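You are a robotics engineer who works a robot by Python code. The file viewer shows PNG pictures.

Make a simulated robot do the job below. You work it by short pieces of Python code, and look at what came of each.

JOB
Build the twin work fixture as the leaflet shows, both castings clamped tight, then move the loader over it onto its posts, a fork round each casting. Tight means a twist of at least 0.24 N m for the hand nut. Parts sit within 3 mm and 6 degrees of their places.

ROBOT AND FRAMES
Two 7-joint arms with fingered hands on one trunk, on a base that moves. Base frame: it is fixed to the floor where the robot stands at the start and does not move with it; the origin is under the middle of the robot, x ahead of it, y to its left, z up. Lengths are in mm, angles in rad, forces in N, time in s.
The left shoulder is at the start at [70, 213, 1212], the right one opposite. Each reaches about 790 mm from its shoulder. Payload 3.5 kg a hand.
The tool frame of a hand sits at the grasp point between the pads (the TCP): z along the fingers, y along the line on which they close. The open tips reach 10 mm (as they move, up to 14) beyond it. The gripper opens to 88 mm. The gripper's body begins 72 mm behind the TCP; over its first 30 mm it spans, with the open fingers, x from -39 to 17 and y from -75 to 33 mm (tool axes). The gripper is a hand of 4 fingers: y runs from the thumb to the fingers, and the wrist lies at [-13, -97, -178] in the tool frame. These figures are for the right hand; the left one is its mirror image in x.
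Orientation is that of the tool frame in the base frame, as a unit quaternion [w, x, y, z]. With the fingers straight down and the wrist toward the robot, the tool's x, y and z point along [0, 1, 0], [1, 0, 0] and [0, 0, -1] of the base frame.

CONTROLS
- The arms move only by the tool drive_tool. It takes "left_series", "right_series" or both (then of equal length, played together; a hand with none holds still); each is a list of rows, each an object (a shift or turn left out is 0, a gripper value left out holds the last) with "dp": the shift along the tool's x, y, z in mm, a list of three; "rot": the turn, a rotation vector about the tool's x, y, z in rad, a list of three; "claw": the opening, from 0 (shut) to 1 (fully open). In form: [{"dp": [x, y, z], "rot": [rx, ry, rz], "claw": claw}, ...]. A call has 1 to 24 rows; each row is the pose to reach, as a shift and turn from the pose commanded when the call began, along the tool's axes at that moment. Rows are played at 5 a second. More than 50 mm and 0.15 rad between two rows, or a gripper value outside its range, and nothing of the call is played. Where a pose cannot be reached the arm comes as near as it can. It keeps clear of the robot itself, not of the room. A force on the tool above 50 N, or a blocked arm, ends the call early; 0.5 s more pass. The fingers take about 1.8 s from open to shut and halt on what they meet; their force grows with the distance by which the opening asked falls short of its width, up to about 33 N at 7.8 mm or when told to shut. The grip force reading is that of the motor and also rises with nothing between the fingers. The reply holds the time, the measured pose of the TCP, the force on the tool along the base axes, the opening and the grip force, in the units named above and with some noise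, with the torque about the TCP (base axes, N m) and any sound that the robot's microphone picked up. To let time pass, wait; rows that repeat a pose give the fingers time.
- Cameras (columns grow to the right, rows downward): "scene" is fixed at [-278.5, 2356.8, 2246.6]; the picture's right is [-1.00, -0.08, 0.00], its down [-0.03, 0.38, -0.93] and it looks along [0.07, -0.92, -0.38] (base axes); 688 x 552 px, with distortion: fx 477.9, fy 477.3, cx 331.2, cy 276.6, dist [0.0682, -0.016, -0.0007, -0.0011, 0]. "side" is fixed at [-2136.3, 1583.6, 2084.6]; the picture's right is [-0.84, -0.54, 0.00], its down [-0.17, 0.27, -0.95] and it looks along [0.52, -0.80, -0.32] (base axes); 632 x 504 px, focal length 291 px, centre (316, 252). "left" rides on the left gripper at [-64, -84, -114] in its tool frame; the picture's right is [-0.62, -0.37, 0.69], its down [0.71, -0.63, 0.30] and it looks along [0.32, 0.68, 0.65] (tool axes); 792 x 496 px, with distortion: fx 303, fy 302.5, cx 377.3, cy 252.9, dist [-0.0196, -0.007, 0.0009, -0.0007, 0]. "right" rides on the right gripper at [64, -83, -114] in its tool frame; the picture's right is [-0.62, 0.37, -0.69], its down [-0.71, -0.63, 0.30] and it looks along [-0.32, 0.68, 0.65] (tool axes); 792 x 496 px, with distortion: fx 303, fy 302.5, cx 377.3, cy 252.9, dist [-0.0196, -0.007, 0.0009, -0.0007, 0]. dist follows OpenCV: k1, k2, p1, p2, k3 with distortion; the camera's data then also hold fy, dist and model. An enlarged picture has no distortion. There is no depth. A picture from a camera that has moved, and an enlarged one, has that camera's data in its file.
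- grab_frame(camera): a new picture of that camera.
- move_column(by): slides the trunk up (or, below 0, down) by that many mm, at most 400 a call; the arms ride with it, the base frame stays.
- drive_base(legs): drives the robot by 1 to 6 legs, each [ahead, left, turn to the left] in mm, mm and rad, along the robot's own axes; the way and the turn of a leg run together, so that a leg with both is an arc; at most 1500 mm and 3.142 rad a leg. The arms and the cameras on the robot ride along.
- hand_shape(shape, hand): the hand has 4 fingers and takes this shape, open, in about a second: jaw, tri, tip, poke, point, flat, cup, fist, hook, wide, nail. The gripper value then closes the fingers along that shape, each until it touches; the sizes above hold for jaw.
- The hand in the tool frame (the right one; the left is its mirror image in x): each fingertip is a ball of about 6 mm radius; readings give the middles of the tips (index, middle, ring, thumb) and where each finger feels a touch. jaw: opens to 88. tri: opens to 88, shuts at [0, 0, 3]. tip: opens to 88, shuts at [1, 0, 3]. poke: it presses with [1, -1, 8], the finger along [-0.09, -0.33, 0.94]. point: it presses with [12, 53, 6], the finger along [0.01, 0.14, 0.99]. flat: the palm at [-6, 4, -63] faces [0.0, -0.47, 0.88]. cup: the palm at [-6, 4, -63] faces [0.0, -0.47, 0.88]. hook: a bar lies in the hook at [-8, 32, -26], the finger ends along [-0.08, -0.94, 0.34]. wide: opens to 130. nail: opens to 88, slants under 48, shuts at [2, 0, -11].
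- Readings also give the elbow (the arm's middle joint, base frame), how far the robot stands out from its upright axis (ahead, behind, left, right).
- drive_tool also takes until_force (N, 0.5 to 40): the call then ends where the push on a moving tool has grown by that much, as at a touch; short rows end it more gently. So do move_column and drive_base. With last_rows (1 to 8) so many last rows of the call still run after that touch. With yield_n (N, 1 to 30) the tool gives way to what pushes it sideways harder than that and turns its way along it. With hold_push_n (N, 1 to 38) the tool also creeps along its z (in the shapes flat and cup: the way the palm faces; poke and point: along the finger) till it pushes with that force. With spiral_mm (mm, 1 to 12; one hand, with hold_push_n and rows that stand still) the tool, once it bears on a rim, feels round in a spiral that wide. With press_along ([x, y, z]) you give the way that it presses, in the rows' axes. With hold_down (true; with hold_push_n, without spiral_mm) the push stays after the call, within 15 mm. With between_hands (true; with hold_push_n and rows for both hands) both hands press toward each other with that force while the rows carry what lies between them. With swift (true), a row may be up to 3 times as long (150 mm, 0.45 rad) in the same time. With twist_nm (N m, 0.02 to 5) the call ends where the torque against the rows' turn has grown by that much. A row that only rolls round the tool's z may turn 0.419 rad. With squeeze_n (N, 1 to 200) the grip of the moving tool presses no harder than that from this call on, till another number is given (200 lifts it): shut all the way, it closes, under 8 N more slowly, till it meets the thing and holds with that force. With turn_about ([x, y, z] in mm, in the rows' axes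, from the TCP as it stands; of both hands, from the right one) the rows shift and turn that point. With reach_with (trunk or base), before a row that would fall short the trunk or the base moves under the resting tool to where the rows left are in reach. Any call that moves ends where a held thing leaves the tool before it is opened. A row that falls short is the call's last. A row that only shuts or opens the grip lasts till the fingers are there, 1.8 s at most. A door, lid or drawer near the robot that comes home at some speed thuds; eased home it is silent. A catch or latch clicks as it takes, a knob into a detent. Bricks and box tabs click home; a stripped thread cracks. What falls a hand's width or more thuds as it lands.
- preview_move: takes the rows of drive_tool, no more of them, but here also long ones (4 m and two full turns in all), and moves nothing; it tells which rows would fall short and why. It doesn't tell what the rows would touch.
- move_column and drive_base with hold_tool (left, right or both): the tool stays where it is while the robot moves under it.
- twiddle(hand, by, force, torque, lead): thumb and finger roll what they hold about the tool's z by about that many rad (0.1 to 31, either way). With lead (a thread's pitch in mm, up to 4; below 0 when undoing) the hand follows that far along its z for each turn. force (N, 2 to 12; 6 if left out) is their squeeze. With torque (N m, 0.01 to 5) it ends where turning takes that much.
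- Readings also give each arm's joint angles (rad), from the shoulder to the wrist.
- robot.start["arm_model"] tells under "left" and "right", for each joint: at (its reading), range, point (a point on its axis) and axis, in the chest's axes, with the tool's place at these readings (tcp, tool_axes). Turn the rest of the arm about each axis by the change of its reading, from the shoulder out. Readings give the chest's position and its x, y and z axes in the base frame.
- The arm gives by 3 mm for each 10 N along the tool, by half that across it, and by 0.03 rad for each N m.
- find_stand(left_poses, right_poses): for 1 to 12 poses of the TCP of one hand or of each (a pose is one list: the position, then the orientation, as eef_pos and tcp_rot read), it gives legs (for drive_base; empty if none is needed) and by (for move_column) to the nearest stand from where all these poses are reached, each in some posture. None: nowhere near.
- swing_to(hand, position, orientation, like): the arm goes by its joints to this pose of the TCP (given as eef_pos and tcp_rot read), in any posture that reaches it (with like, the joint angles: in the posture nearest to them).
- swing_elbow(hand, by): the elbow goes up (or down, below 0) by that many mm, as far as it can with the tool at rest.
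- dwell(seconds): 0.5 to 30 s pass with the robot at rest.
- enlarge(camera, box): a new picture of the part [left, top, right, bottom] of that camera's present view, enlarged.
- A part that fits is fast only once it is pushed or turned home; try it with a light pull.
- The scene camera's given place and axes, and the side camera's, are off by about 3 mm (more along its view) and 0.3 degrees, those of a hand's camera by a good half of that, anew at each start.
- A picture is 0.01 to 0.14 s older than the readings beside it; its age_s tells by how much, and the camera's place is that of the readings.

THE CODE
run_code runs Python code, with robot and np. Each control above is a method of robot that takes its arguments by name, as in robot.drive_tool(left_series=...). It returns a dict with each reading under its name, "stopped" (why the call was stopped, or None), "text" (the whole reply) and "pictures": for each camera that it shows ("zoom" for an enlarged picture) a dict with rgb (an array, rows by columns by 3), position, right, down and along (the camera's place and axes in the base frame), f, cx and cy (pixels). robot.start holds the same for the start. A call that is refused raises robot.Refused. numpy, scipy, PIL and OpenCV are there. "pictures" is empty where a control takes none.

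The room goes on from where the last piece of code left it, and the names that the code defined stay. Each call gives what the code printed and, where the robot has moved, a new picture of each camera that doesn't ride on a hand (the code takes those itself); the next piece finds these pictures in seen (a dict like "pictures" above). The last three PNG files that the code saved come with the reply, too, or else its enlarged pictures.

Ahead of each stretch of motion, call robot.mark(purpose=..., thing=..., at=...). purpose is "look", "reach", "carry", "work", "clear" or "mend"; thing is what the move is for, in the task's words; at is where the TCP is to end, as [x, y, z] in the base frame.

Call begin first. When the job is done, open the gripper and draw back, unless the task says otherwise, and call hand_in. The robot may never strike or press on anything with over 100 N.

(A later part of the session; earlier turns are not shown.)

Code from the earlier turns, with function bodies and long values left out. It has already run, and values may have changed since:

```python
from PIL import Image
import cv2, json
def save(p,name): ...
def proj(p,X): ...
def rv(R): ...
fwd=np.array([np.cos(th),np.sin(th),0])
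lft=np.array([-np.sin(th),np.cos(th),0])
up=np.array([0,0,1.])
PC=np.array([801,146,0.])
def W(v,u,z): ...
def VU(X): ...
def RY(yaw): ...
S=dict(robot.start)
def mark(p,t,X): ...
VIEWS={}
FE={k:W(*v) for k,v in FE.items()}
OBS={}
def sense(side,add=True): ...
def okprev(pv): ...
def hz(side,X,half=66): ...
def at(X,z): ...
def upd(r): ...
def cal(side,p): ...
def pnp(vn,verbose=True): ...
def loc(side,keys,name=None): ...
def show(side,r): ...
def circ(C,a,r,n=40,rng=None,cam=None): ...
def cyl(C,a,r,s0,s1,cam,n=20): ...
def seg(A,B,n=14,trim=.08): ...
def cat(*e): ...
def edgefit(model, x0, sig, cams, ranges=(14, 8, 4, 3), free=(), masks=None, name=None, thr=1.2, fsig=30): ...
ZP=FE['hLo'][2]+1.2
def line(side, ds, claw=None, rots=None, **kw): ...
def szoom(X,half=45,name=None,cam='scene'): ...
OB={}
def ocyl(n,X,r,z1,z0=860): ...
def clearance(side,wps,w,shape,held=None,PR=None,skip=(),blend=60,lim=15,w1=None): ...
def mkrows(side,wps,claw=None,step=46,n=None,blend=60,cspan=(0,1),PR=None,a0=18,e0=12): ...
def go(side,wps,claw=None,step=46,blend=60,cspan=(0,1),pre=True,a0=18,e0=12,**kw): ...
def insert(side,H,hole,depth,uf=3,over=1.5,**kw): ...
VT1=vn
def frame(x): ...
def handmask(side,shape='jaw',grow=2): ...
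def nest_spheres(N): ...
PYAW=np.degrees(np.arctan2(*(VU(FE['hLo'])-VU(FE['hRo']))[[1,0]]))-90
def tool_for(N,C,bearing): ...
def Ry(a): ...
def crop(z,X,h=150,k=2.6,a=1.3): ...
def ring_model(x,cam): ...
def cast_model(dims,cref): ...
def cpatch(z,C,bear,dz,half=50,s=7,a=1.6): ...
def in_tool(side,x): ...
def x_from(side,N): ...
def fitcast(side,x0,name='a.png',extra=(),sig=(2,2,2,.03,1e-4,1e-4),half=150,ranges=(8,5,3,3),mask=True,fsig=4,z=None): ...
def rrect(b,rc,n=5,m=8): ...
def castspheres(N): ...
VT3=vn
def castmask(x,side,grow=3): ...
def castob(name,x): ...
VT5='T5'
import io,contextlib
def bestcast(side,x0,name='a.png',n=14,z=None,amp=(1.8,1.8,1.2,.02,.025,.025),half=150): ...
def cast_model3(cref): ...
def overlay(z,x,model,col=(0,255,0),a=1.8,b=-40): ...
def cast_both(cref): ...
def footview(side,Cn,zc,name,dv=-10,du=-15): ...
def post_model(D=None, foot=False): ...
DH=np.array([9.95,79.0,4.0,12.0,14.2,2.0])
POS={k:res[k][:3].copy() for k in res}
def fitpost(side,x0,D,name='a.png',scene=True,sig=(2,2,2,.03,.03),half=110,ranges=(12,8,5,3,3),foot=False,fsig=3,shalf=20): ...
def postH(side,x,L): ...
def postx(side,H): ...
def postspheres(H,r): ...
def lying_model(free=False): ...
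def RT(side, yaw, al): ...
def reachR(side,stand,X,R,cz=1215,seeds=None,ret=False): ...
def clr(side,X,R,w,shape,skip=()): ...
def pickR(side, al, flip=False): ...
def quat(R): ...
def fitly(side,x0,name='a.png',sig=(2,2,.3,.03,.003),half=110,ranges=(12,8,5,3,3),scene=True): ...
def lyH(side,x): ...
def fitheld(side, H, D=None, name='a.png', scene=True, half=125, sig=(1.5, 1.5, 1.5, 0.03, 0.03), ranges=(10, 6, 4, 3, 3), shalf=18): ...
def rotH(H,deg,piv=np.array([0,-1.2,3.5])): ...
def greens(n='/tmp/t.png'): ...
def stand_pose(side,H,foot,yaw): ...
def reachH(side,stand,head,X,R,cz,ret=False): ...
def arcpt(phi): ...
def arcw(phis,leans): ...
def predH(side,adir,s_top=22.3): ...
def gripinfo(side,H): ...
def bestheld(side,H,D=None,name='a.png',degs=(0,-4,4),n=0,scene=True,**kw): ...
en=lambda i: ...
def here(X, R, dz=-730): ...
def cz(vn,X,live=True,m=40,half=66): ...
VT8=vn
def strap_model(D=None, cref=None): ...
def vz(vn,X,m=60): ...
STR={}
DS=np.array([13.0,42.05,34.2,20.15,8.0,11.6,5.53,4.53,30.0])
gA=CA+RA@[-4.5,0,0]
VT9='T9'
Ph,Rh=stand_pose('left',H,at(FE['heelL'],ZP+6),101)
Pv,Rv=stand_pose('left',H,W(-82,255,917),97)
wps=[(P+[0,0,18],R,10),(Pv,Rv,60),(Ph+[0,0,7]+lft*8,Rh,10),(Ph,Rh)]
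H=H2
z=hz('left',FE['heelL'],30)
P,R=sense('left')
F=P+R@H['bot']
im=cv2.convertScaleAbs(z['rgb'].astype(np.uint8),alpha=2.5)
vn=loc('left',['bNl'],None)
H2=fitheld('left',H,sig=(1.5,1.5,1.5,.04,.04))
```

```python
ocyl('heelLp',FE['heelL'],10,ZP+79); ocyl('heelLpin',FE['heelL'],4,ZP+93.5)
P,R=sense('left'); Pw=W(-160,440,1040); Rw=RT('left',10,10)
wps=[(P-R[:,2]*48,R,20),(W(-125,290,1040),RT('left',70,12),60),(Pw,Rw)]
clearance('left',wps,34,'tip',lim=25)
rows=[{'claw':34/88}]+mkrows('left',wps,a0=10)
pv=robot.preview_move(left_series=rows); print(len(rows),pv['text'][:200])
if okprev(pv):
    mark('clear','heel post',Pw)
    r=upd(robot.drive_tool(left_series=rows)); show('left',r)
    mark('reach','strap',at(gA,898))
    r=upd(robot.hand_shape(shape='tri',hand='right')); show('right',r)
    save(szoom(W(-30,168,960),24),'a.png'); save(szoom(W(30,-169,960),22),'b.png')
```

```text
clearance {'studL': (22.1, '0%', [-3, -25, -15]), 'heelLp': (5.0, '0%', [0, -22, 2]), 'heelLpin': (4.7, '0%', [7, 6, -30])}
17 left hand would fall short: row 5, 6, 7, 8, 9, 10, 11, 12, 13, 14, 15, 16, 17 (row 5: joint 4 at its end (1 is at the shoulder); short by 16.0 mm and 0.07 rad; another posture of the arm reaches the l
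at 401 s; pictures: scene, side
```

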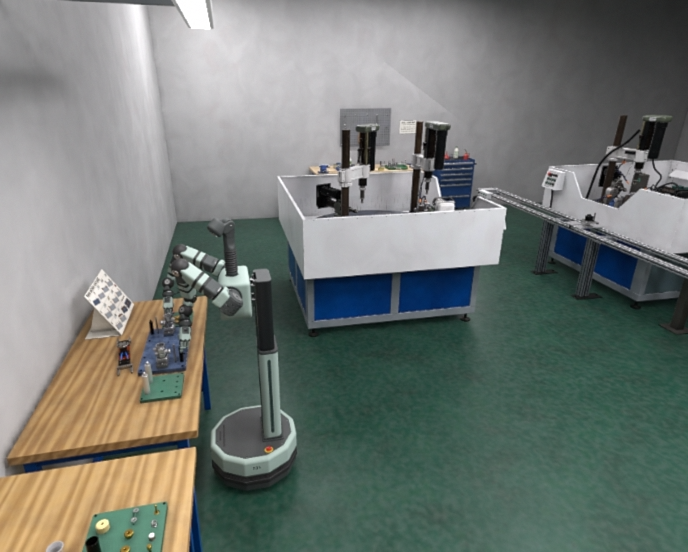

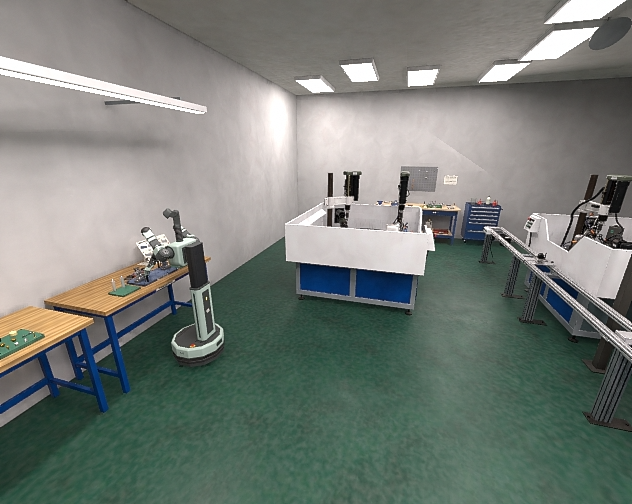

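```python
P,R=sense('left'); Pw=at(POS['post2'],1045); Rw=RT('left',-30,25)
wps=[(P+[0,0,45],R,18),(W(-25,280,1052),RT('left',60,16),60),(Pw,Rw)]
clearance('left',wps,34,'tip',lim=25,w1=44)
rr=mkrows('left',wps,a0=10)
for i,q in enumerate(rr): q['claw']=(34+10*max(0,(i+1)/len(rr)*2-1))/88
rows=[{'claw':34/88}]+rr
pv=robot.preview_move(left_series=rows); print(len(rows),pv['text'][:200])
if okprev(pv):
    mark('clear','heel post',Pw)
    r=upd(robot.drive_tool(left_series=rows)); show('left',r)
    mark('reach','strap',at(gA,898))
    r=upd(robot.hand_shape(shape='tri',hand='right')); show('right',r)
    save(szoom(W(-30,168,960),24),'a.png'); save(szoom(W(30,-169,960),22),'b.png')
```

```text
clearance {'studL': (9.4, '11%', [0, -23, 2]), 'heelLp': (5.0, '0%', [0, -22, 2]), 'heelLpin': (4.7, '0%', [7, 6, -30])}
22 left hand would fall short: row 7, 8, 9, 10, 11, 12, 13, 14, 15 (row 7: joint 4 at its end (1 is at the shoulder); short by 17.0 mm and 0.087 rad; another posture of the arm reaches the last pose; wit
at 401 s; pictures: scene, side
```

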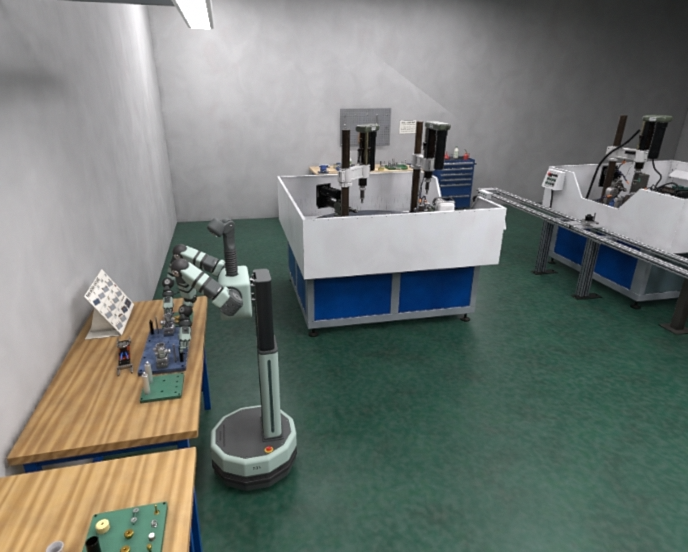

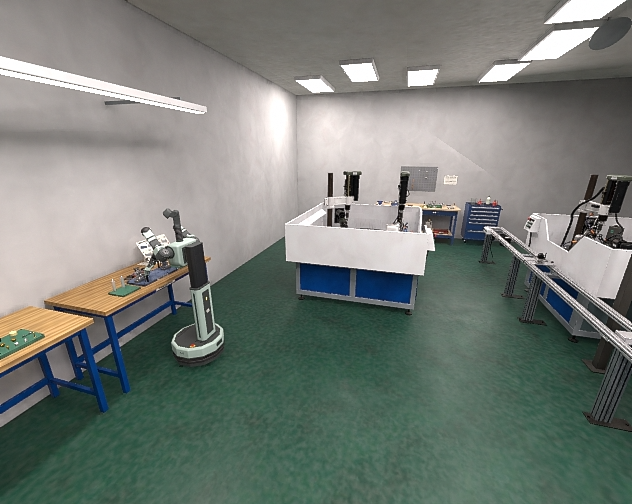

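```python
P,R=sense('left')
wps=[(P+[0,0,62],RT('left',101,10),18),(W(20,300,1056),RT('left',80,4),50),(W(55,390,1056),RT('left',25,8),50),(Pw,Rw)]
clearance('left',wps,34,'tip',lim=25,w1=44)
rr=mkrows('left',wps,a0=10)
for i,q in enumerate(rr): q['claw']=(34+10*max(0,(i+1)/len(rr)*2-1))/88
rows=[{'claw':34/88}]+rr
pv=robot.preview_move(left_series=rows); print(len(rows),pv['text'][:200])
if okprev(pv):
    mark('clear','heel post',Pw)
    r=upd(robot.drive_tool(left_series=rows)); show('left',r)
    mark('reach','strap',at(gA,898))
    r=upd(robot.hand_shape(shape='tri',hand='right')); show('right',r)
    save(szoom(W(-30,168,960),24),'a.png'); save(szoom(W(30,-169,960),22),'b.png')
```

```text
clearance {'studL': (18.2, '10%', [0, -23, 2]), 'heelLp': (5.0, '0%', [0, -22, 2]), 'heelLpin': (4.7, '0%', [7, 6, -30])}
23 every row is in reach
left fingertips at the last pose, as now bent (base frame): [[734.0, 547.0, 1041.0], [728.0, 578.0, 1087.0], [730.0, 593.0, 1085.0], [708.0, 553.0, 1042.0]]
left vuz [  46.59  408.97 1042.88] yaw -29.9 tilt [-12.45 -21.25] F [ 0.86 -0.27 -0.5 ] M [0.01, 0.01, -0.01] w 43.4 gf 0.0 stop: None t 407.3
right vuz [  -0.12 -309.67  935.88] yaw 85.4 tilt [-0.35  0.08] F [ 0.43  0.39 -0.1 ] M [-0.01, 0.01, 0.03] w 80.6 gf 0.1 stop: None t 408.2
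at 409 s; pictures: scene, side, a.png, b.png
```

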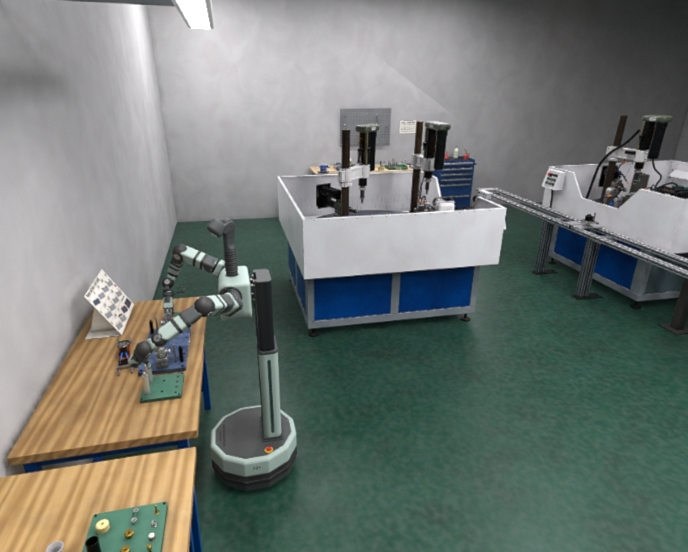

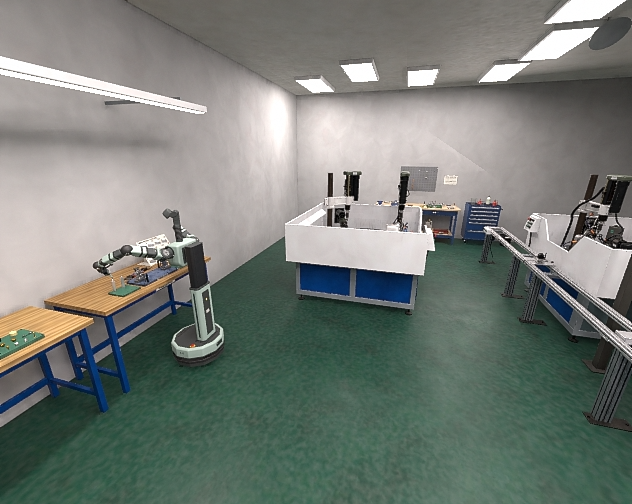

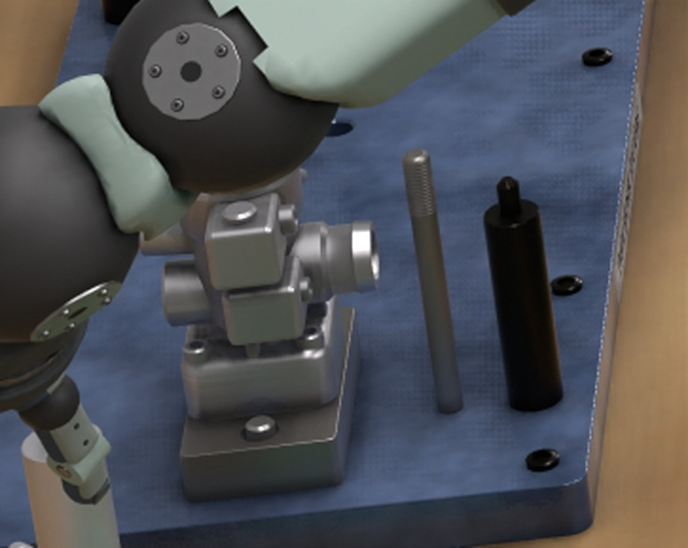

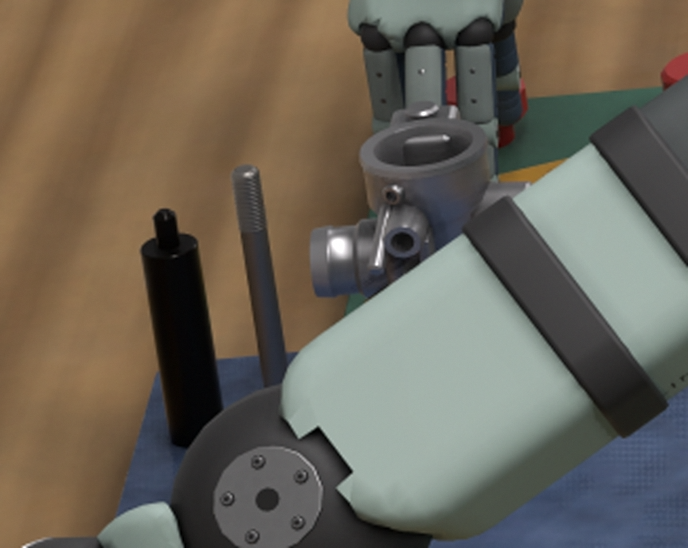

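```python
def fitstrap(side,x0,name='a.png',sig=(2,2,1,.03,1e-4,1e-4),half=120,ranges=(14,8,5,3,3),scene=False):
    sense(side); z=hz(side,np.array(x0[:3])-[0,0,4],half); cams=[z]+([szoom(np.array(x0[:3]),18)] if scene else []); fitstrap.z=z
    x,sd=edgefit(strap_model(DS,frame(x0[:6])),np.array(x0[:6],float),np.array(sig),cams,ranges=ranges,free=(1,),fsig=3,name=name,masks=[handmask(side,grow=1)(z),None][:len(cams)])
    C,R=frame(x); print('strap',VU(C),'bearing %.2f'%np.degrees(x[3]),'tilt',np.degrees(x[4:6]),'sd',sd[:3],np.degrees(sd[3:]),edgefit.off[1:].ravel()); return x
vn=loc('right',['bNR','bNr','bNl'],None)
xs=fitstrap('right',STR['A']); print(S['right_fingertips'])
```

```text
R69 corr [-0.12  0.27  0.12  0.9  -0.12  0.37] {'bNR': 0.06, 'bNr': 0.04}
strap [  -4.37 -310.    898.39] bearing 175.49 tilt [0. 0.] sd [0.05 0.12 0.22] [0.08 0.01 0.01] []
[[6.3, 46.5, 3.0], [-8.1, 45.7, 4.0], [-20.0, -6.0, -45.9], [-0.5, -49.2, 2.5]]
at 409 s; pictures: a.png
```

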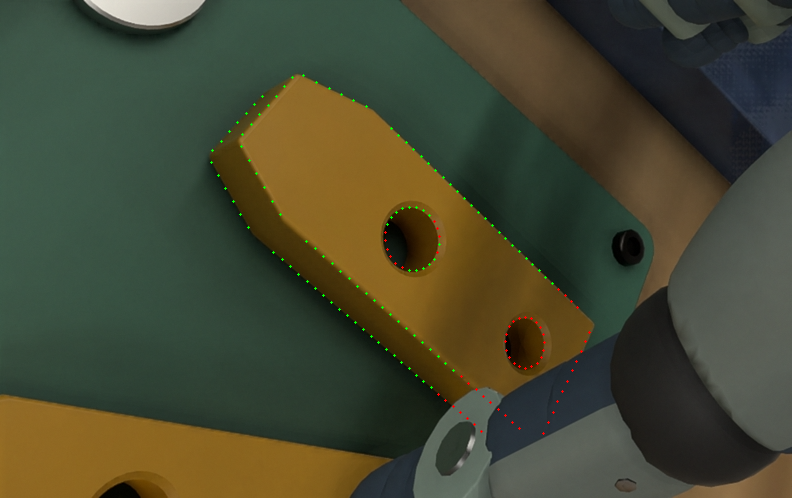

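```python
def strap_grip(x):
    C,R=frame(x); return C+R@[-4.5,0,0]
G=strap_grip(xs); Rp=RY(np.degrees(xs[3])-90); Xp=at(G,xs[2]-11.6+10.4)-Rp@[0,-.3,0]
P,R=sense('right'); d=Xp-P; w=rv(Rp@R.T); dh=at(d,0); print(VU(d+PC))
fr=(.1,.2,.31,.42,.53,.64,.76,.87,.95,1)
r=line('right',[dh*min(1,f*3)+[0,0,d[2]*f] for f in fr],rots=[w]*len(fr),claw=35/88,until_force=3); print(S['right_fingertips'])
x=fitstrap('right',xs); P,R=sense('right'); print('grip point in tool',R.T@(strap_grip(x)-P)); xs=x.copy()
```

```text
[ -0.42  -1.01 -39.13]
right vuz [  -0.5  -310.26  898.61] yaw 85.3 tilt [0.17 0.  ] F [-0.53  1.    2.7 ] M [-0.02, 0.01, -0.02] w 35.3 gf 0.1 stop: None t 411.0
    right_touch : [None, [-10.1, 22.4, 10.1], None, None]
[[7.4, 22.8, 2.7], [-7.8, 22.5, 3.0], [-20.8, -5.8, -46.9], [0.8, -24.9, 1.6]]
strap [  -4.69 -309.39  898.1 ] bearing 175.01 tilt [0. 0.] sd [0.05 0.14 0.2 ] [0.17 0.01 0.01] []
grip point in tool [-0.26  0.5   0.51]
at 411 s; pictures: scene, side, a.png
```

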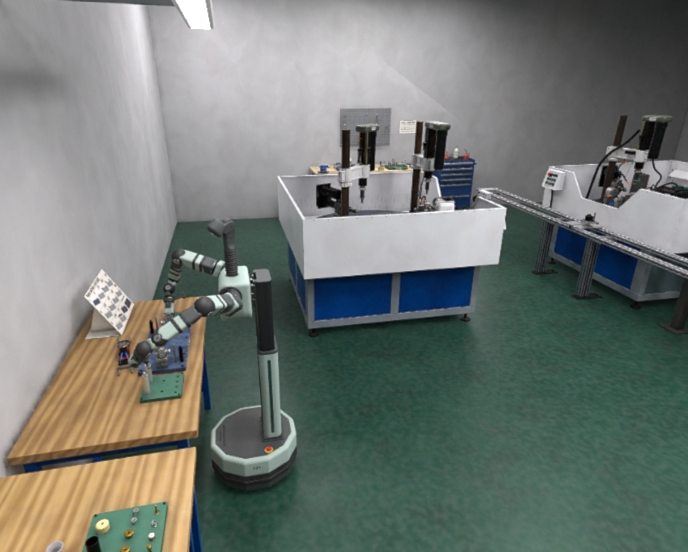

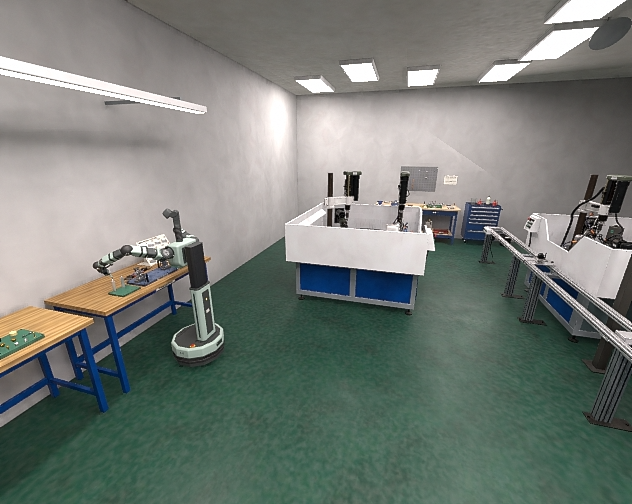

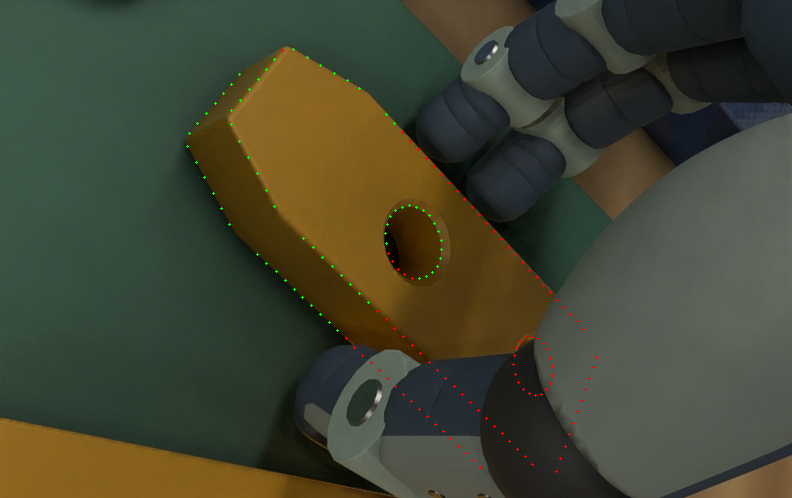

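```python
row={'dp':[0.,.5,.55],'rot':[-.043,0.,0.]}
r=upd(robot.drive_tool(right_series=[row,{**row,'claw':0.0},{**row,'claw':0.0}],squeeze_n=12)); show('right',r); print(S['right_fingertips'])
x=fitstrap('right',xs,sig=(2,2,1,.03,.01,.01)); P,R=sense('right'); print('grip point in tool',R.T@(strap_grip(x)-P)); NS=in_tool('right',x)
```

```text
right vuz [  -0.03 -310.36  899.18] yaw 85.5 tilt [0.19 2.31] F [ 0.42 -1.7   4.8 ] M [-0.11, 0.0, -0.03] w 19.0 gf 11.6 stop: None t 412.9
    right_mean force : [0.45, -1.69, 5.77]
    right_touch : [[6.9, 9.1, 2.9], [-7.0, 9.3, 2.8], None, [0.8, -19.0, 4.4]]
[[6.9, 13.1, 3.7], [-7.9, 13.1, 3.5], [-21.7, -6.0, -51.5], [0.1, -20.3, 3.6]]
strap [  -3.87 -311.06  897.66] bearing 174.91 tilt [0.26 0.46] sd [0.05 0.16 0.2 ] [0.27 0.24 0.27] []
grip point in tool [-0.72 -1.11  1.51]
at 413 s; pictures: scene, side, a.png
```

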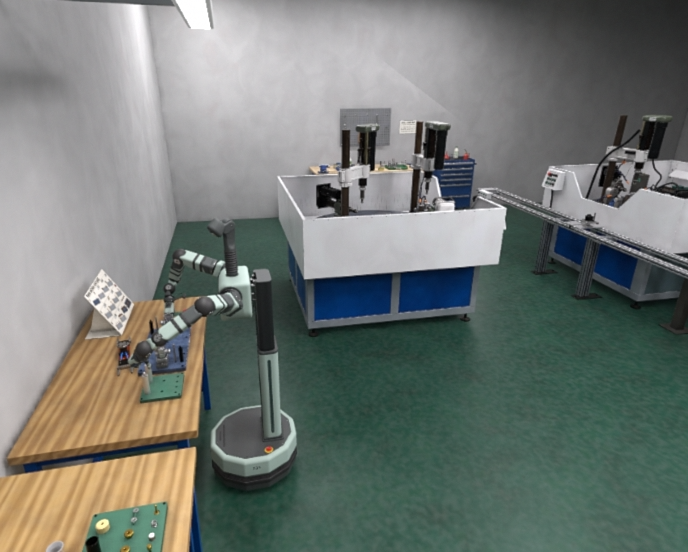

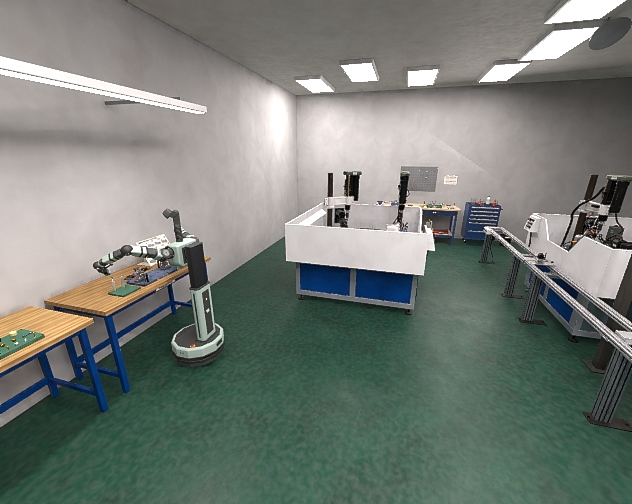

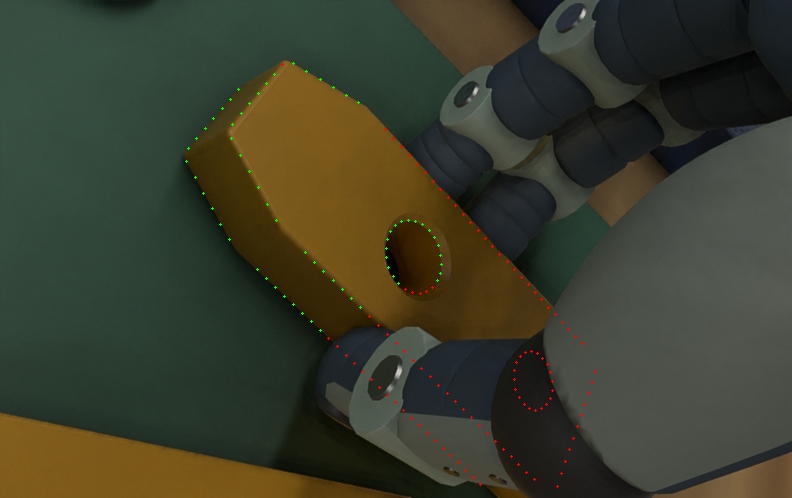

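```python
def strap_model(D=None,cref=None):
    # x: centre of the big hole on the top face; D: half width, back, nose, taper start, nose half width, height, r big, r small, spacing, edge chamfer, hole chamfer
    def m(x,cam):
        C,R=frame(x); d=x[6:] if D is None else D; C0,R0=cref; hw,bk,ns,tp,nw,hh,rb,rs,sp,ch,hc=d
        c=np.array([(-bk,hw),(-bk,-hw),(tp,-hw),(ns,-nw),(ns,nw),(tp,hw)]); c0=np.array([(-42,13),(-42,-13),(20,-13),(34,-8),(34,8),(20,13)]); dc=R0.T@(cam-C0); e=[]
        for i in range(6):
            A,B=c[i],c[(i+1)%6]; A0,B0=c0[i],c0[(i+1)%6]; t=B0-A0; n=np.array([t[1],-t[0]])/np.linalg.norm(t); k=max(5,int(np.linalg.norm(t)/2.2)); f=(dc[:2]-A0)@n/dc[2]
            if f>.12: e+=[seg(C+R@[*(A-n*ch/2),-ch/2],C+R@[*(B-n*ch/2),-ch/2],k//3),seg(C+R@[*A,-hh+ch],C+R@[*B,-hh+ch],k)]
            elif f>-1: e.append(seg(C+R@[*A,-ch],C+R@[*B,-ch],k))
            else: e.append(seg(C+R@[*(A-n*ch),0],C+R@[*(B-n*ch),0],k))
        for Cc,r_ in((C,rb),(C-R[:,0]*sp,rs)): e+=[circ(Cc,R[:,2],r_+hc,26),circ(Cc-R[:,2]*hc,R[:,2],r_,22)]
        return cat(*e)
    return m
X=STR['B'][:3]; cams=[vz(VT9,X),vz(VT3,X),cal('right',VIEWS[VT5]['zooms'][13]),vz(VT1,X)]
x0=np.array([*X+[0,0,1.2],STR['B'][3],0,0,13,42,34,20,8,12,5.5,4.5,30,.6,1.2])
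x,sd=edgefit(strap_model(None,frame(x0)),x0,np.array([2,2,2,.03,1e-4,1e-4,.5,1,1,2,1,1,.5,.5,.02,.3,.3]),cams,free=(1,2,3),fsig=2.5,ranges=(8,5,3,2,2),name='a.png',thr=.7)
print(VU(x[:3]),np.degrees(x[3]),x[6:],edgefit.off.ravel(),sd); xB=x.copy()
```

```text
[ -20.16 -367.88  900.75] 199.3179450204401 [12.92 41.92 33.97 20.18  8.06 12.07  5.54  4.54 30.01  0.43  1.03] [ 0.    0.   -3.36 -1.6  -5.48  0.05  3.69  4.47] [0.05 0.04 0.14 0.   0.   0.   0.02 0.04 0.05 0.16 0.06 0.07 0.02 0.02 0.02 0.05 0.02]
at 413 s; pictures: a.png
```

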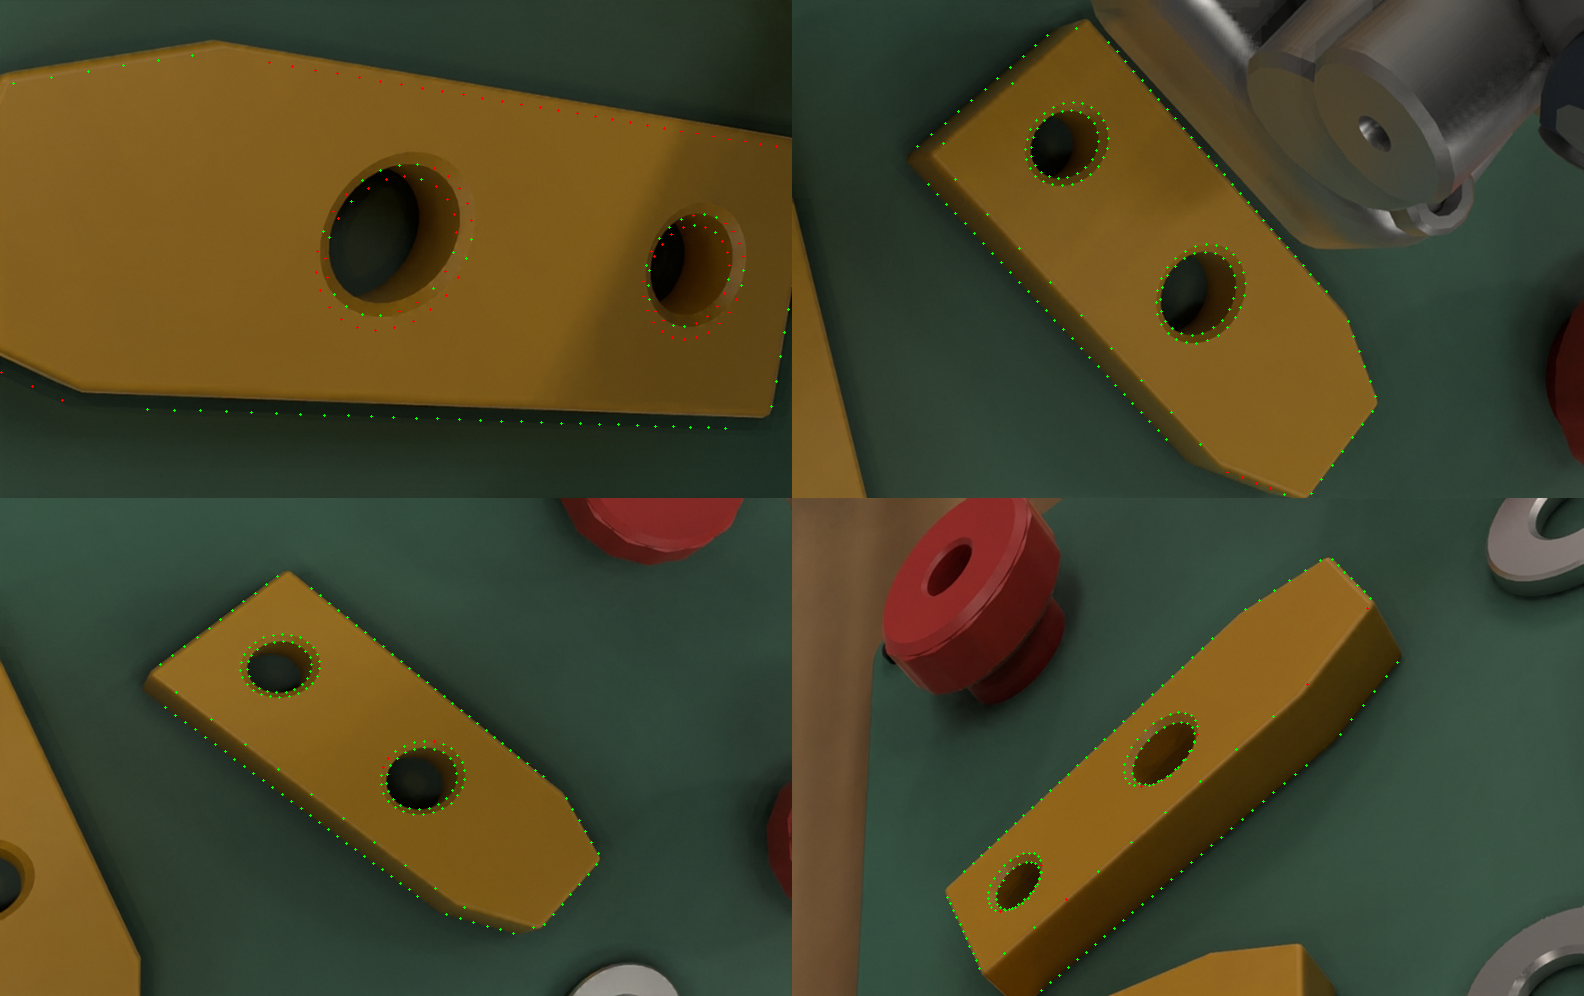

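```python
DS=np.array([12.95,41.95,34.0,20.1,8.0,12.0,5.52,4.52,30.0,.45,1.02])
x0=xs.copy(); x0[2]=900; x0[:3]+=lft*-1.5
x=fitstrap('right',x0,sig=(2,2,1.5,.03,.01,.01),ranges=(10,6,4,3,2)); P,R=sense('right'); print('grip point in tool',R.T@(strap_grip(x)-P)); NS=in_tool('right',x)
```

```text
strap [  -4.83 -312.55  900.38] bearing 175.37 tilt [0.36 0.  ] sd [0.05 0.15 0.19] [0.3  0.33 0.34] []
grip point in tool [ 0.11 -2.52 -1.31]
at 413 s; pictures: a.png
```

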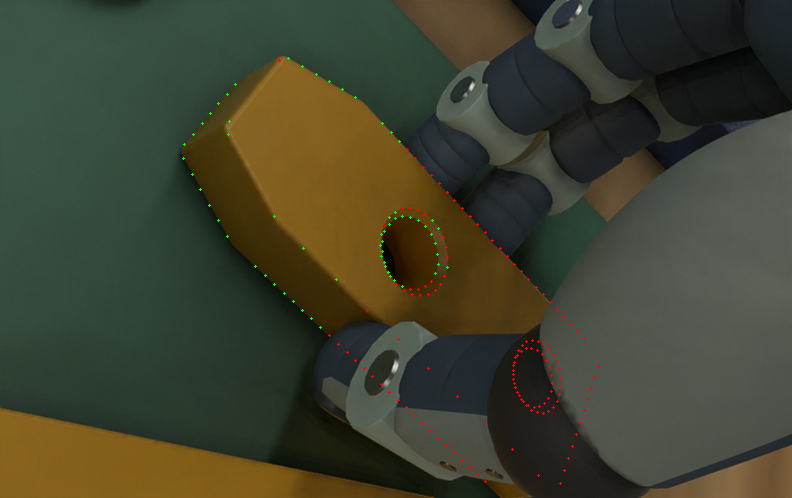

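```python
mark('carry','strap',at(FE['studR'],992))
r=line('right',[[0,0,z_] for z_ in(1,2,3.2,5,8,12,15)]); print(S['right_fingertips'])
def beststrap(side,x0,name='a.png',n=8,scene=False,amp=(1,1,1,.015,.03,.03),**kw):
    rng=np.random.default_rng(2); out=[]
    for i in range(n):
        xs_=np.array(x0[:6])+(rng.normal(size=6)*amp if i else 0); f=io.StringIO()
        with contextlib.redirect_stdout(f): xx=fitstrap(side,xs_,'/tmp/t.png',scene=scene,**{'sig':(2,2,2,.04,.06,.06),'ranges':(14,8,5,3,2),**kw})
        g,im=greens(); out.append((g,xx,im,f.getvalue()))
    out.sort(key=lambda o:-o[0]); print([o[0] for o in out]); print(out[0][3],out[1][3],end=''); Image.fromarray(out[0][2]).save(name); os.remove('/tmp/t.png'); return out[0][1]
import os
x=beststrap('right',x_from('right',NS)); N2=in_tool('right',x); print(N2[0],N2[0]-NS[0],np.degrees(rv(N2[1]@NS[1].T)))
```

```text
right vuz [   0.87 -310.28  910.51] yaw 85.5 tilt [0.14 2.66] F [ 0.21  0.67 -1.1 ] M [-0.02, -0.01, 0.01] w 18.9 gf 11.6 stop: None t 415.4
    right_touch : [[7.1, 10.4, 2.6], [-8.3, 10.1, 2.8], None, [0.4, -16.1, 3.2]]
[[6.9, 12.4, 3.7], [-7.9, 13.1, 3.5], [-22.0, -4.0, -55.0], [0.2, -19.5, 3.6]]
[310, 310, 310, 305, 305, 305, 300, 210]
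strap [  -3.75 -312.5   911.61] bearing -184.05 tilt [0.88 0.61] sd [0.05 0.15 0.18] [0.32 0.37 0.39] []
 strap [  -3.74 -312.52  911.63] bearing -183.91 tilt [0.8  0.78] sd [0.05 0.15 0.18] [0.32 0.36 0.38] []
[ 4.44 -2.52 -1.21] [-0.17 -0.01  0.1 ] [-0.3   0.41 -0.54]
at 415 s; pictures: scene, side, a.png
```

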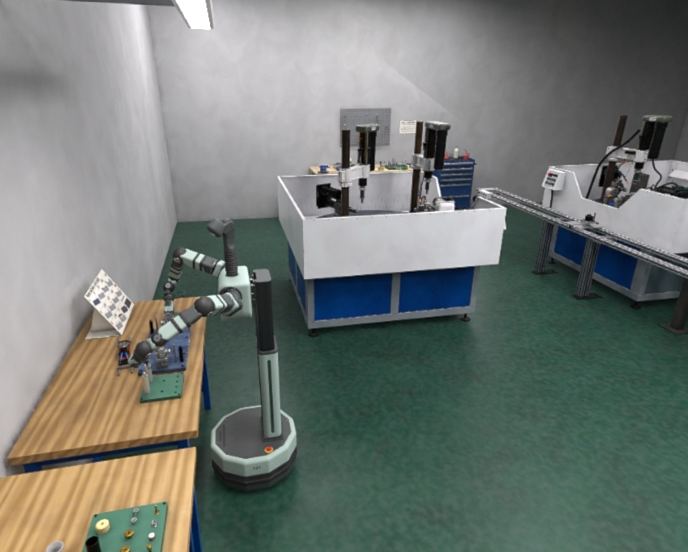

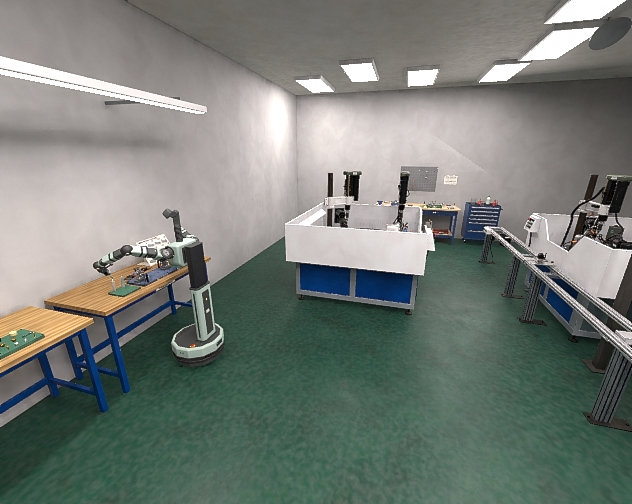

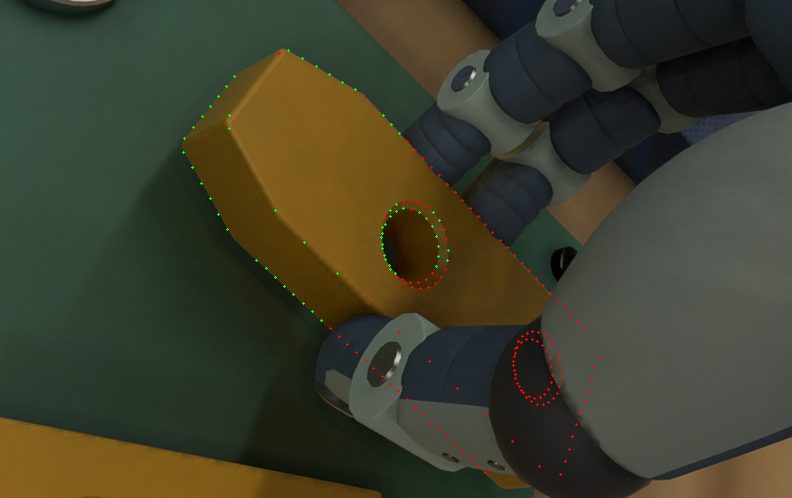

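```python
NS=N2
def strapspheres(N):
    sp=np.array([[a,b_,-6,6.5] for a in(-36,-24,-12,0,12,22) for b_ in(-7,7)]+[[28,0,-6,7]],float); sp[:,:3]=N[0]+sp[:,:3]@N[1].T; return sp
OB.pop('strapA',None)
P,R=sense('right'); Ph,Rh=tool_for(NS,at(FE['studR'],1025.5),180+PYAW)
wps=[(W(10,-300,965),R,40),(Ph+[0,0,6]-lft*60,Rh,35),(Ph+[0,0,3]-lft*8,Rh,8),(Ph,Rh)]
clearance('right',wps,22,'tri',held=strapspheres(NS),lim=25)
r=go('right',wps,step=14,a0=3,e0=3); print(S['right_fingertips'])
vn=loc('right',['bNR','bFR','bNr','bFr','postR','postL','bNl','bFl'],'b.png'); save(VIEWS[vn]['full'],'c.png')
x=beststrap('right',x_from('right',NS),n=4,scene=True); N2=in_tool('right',x); print(N2[0],N2[0]-NS[0],np.degrees(rv(N2[1]@NS[1].T)))
```

```text
clearance {'bench': (20.7, '0%', 'held'), 'trayR': (11.2, '0%', 'held'), 'strapB': (15.0, '0%', [0, -16, 2]), 'castR_blk': (14.3, '91%', 'held'), 'studR': (3.2, '100%', 'held'), 'castR': (6.9, '100%', 'held'), 'heelRpin': (17.8, '100%', 'held')}
right vuz [  65.59 -166.01 1023.07] yaw 88.8 tilt [0.32 1.51] F [ 0.49 -0.78 -1.7 ] M [-0.03, 0.03, 0.0] w 18.9 gf 11.7 stop: None t 419.9
    right_touch : [[6.9, 10.4, 3.0], [-7.8, 9.5, 2.8], None, [0.3, -16.9, 3.4]]
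[[6.9, 12.4, 3.7], [-8.1, 13.0, 3.3], [-22.0, -4.0, -55.0], [-0.6, -19.9, 2.4]]
R70 corr [ 0.04  2.19  2.    0.84  0.58 -0.23] {'bFR': 0.19, 'bNr': 0.17, 'postR': 1.88, 'postL': 0.3, 'bNl': 0.12, 'bFl': 0.15}
[959, 937, 900, 898]
strap [  62.13 -168.15 1024.76] bearing -181.12 tilt [-0.6   0.36] sd [0.05 0.14 0.17] [0.16 0.24 0.12] [ 1.78 -3.19]
 strap [  62.13 -168.15 1024.77] bearing -181.24 tilt [-0.77  0.34] sd [0.05 0.14 0.17] [0.16 0.25 0.12] [ 1.68 -3.2 ]
[ 4.42 -2.09 -1.03] [-0.02  0.43  0.18] [0.46 0.45 0.24]
at 420 s; pictures: scene, side, b.png, c.png, a.png
```

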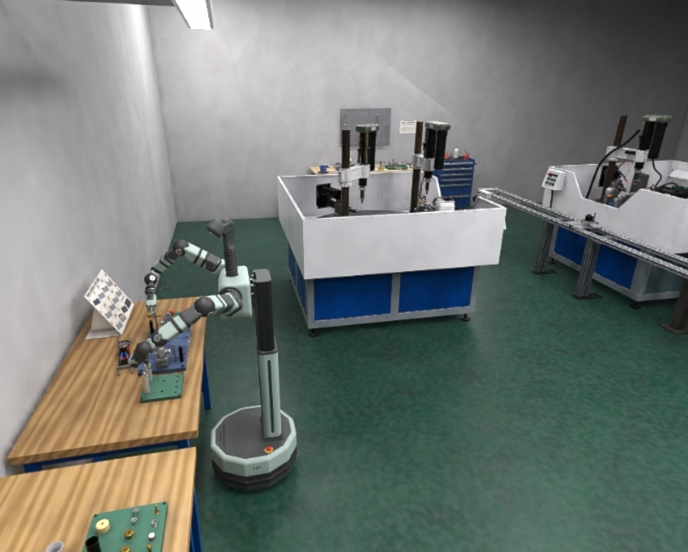

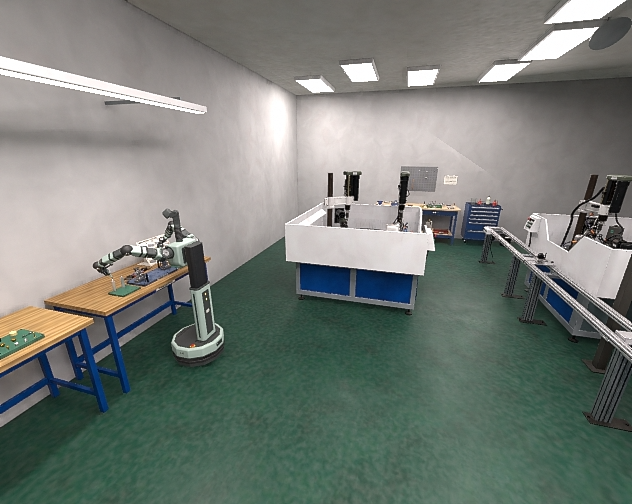

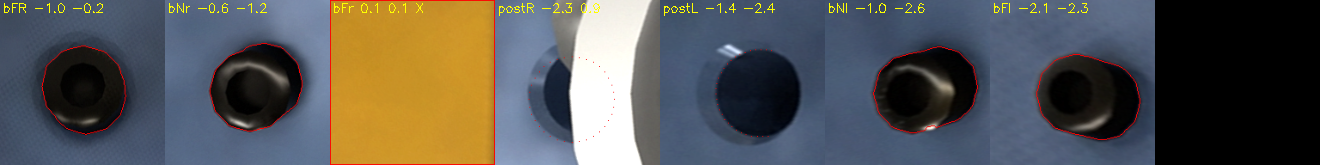

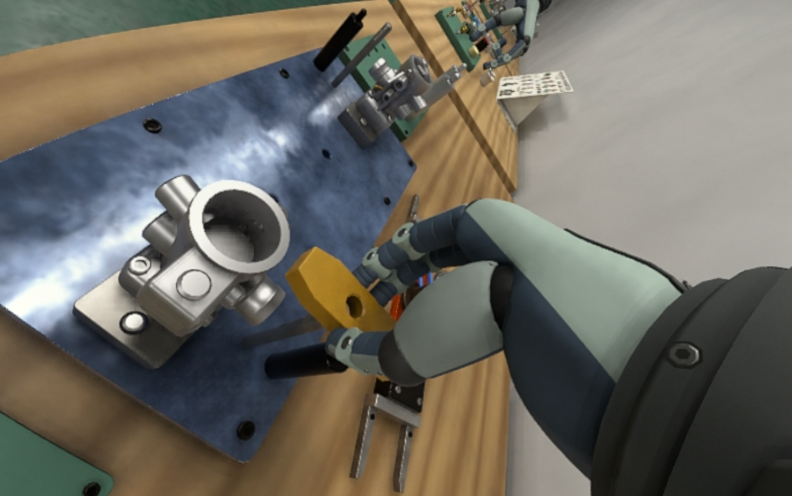

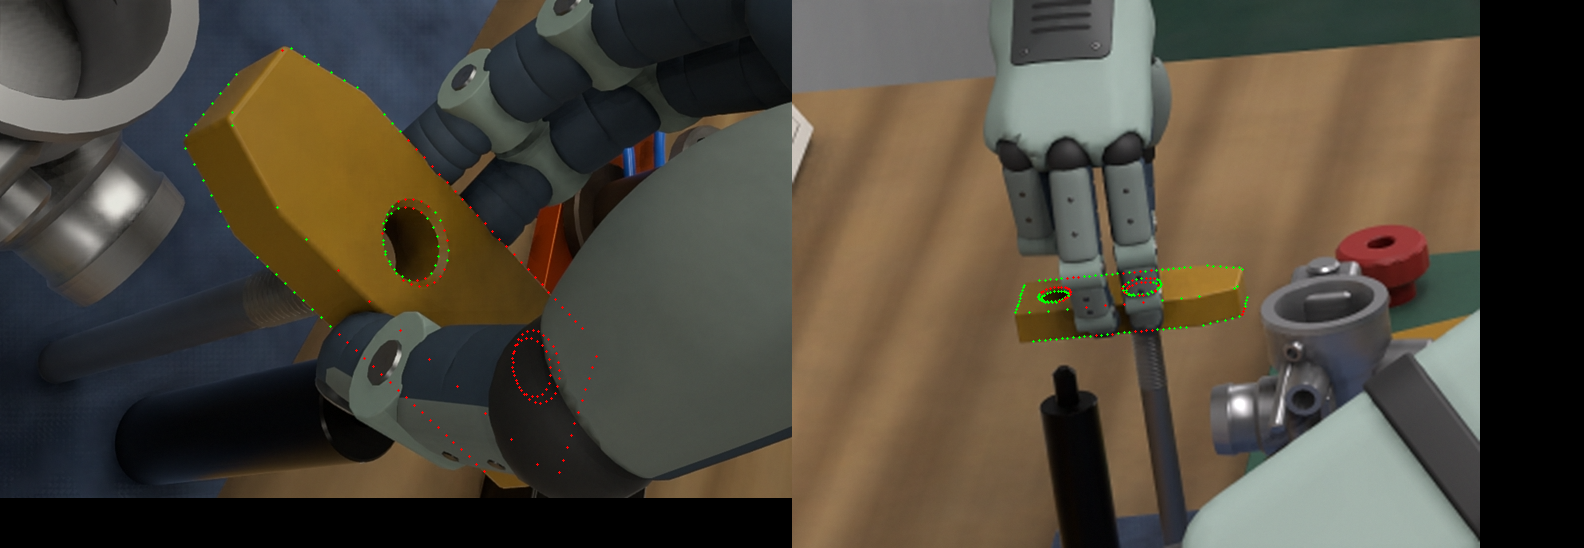

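```python
OBS.pop((vn,'postR')); pnp(vn)
x=fitstrap('right',x_from('right',N2),name=None,scene=True,sig=(1,1,1,.02,.02,.02),ranges=(5,3,2)); NS=in_tool('right',x); xs=x.copy(); so_=edgefit.off[1].copy()
def stud_model(x,cam):
    C=x[:3]; return cat(cyl(C,up,5.0,-104,-32,cam,30),cyl(C,up,5.1,-26,-4,cam,10),circ(at(C,ZP),up,5,10,rng=(-80,80),cam=cam),circ(C,up,3.0,14),circ(C-[0,0,2.2],up,5.1,12,rng=(100,260),cam=cam))
def strapmask(side,xs):
    def f(z):
        C,R=frame(xs); m=np.zeros(z['rgb'].shape[:2],np.uint8); pts=np.array([C+R@[a,b_,h] for a,b_ in((-43,14),(-43,-14),(21,-14),(35,-9),(35,9),(21,14)) for h in(1,-13)])
        cv2.fillConvexPoly(m,cv2.convexHull(proj(z,pts).astype(np.int32)),1); return (m>0)|(handmask(side,grow=1)(z) if np.linalg.norm(z['position']-C)<500 else False)
    return f
z=hz('right',at(FE['studR'],965),85); zs=szoom(xs[:3],18); z8=vz(VT8,FE['studR'])
xst,sd=edgefit(stud_model,FE['studR'].copy(),np.array([2,2,.5]),[z,zs,z8],free=(1,2),fsig=2.5,ranges=(10,6,4,3),masks=[strapmask('right',xs)(z),strapmask('right',xs)(zs),None],name='a.png',thr=.6)
print('stud',VU(xst),sd,edgefit.off.ravel(),'strap scene offset',so_)
xh,sd=edgefit(post_model(DH),np.array([*at(FE['heelR'],ZP+79),0,0]),np.array([1,1,.3,.01,.01]),[z,zs],free=(1,),fsig=2.5,ranges=(10,6,4,3),masks=[strapmask('right',xs)(z),strapmask('right',xs)(zs)],name='b.png',thr=.6)
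print('heel',VU(xh[:3]),np.degrees(xh[3:]),sd[:3],edgefit.off.ravel())
```

```text
R70 corr [-0.57  2.21  1.74  0.88  0.2  -0.32] {'bFR': 0.13, 'bNr': 0.07, 'postL': 0.21, 'bNl': 0.12, 'bFl': 0.06}
strap [  61.93 -168.01 1024.93] bearing -181.16 tilt [-0.59  0.31] sd [0.05 0.15 0.17] [0.16 0.24 0.12] [ 1.2  -2.89]
stud [  63.09 -168.73 1008.51] [0.04 0.08 0.25] [ 0.    0.    2.03 -0.42  1.63  1.25] strap scene offset [ 1.2  -2.89]
heel [  92.68 -170.08  981.06] [ 0.12 -0.13] [0.1  0.14 0.22] [-0.    0.   -0.35 -1.23]
at 420 s; pictures: a.png, b.png
```

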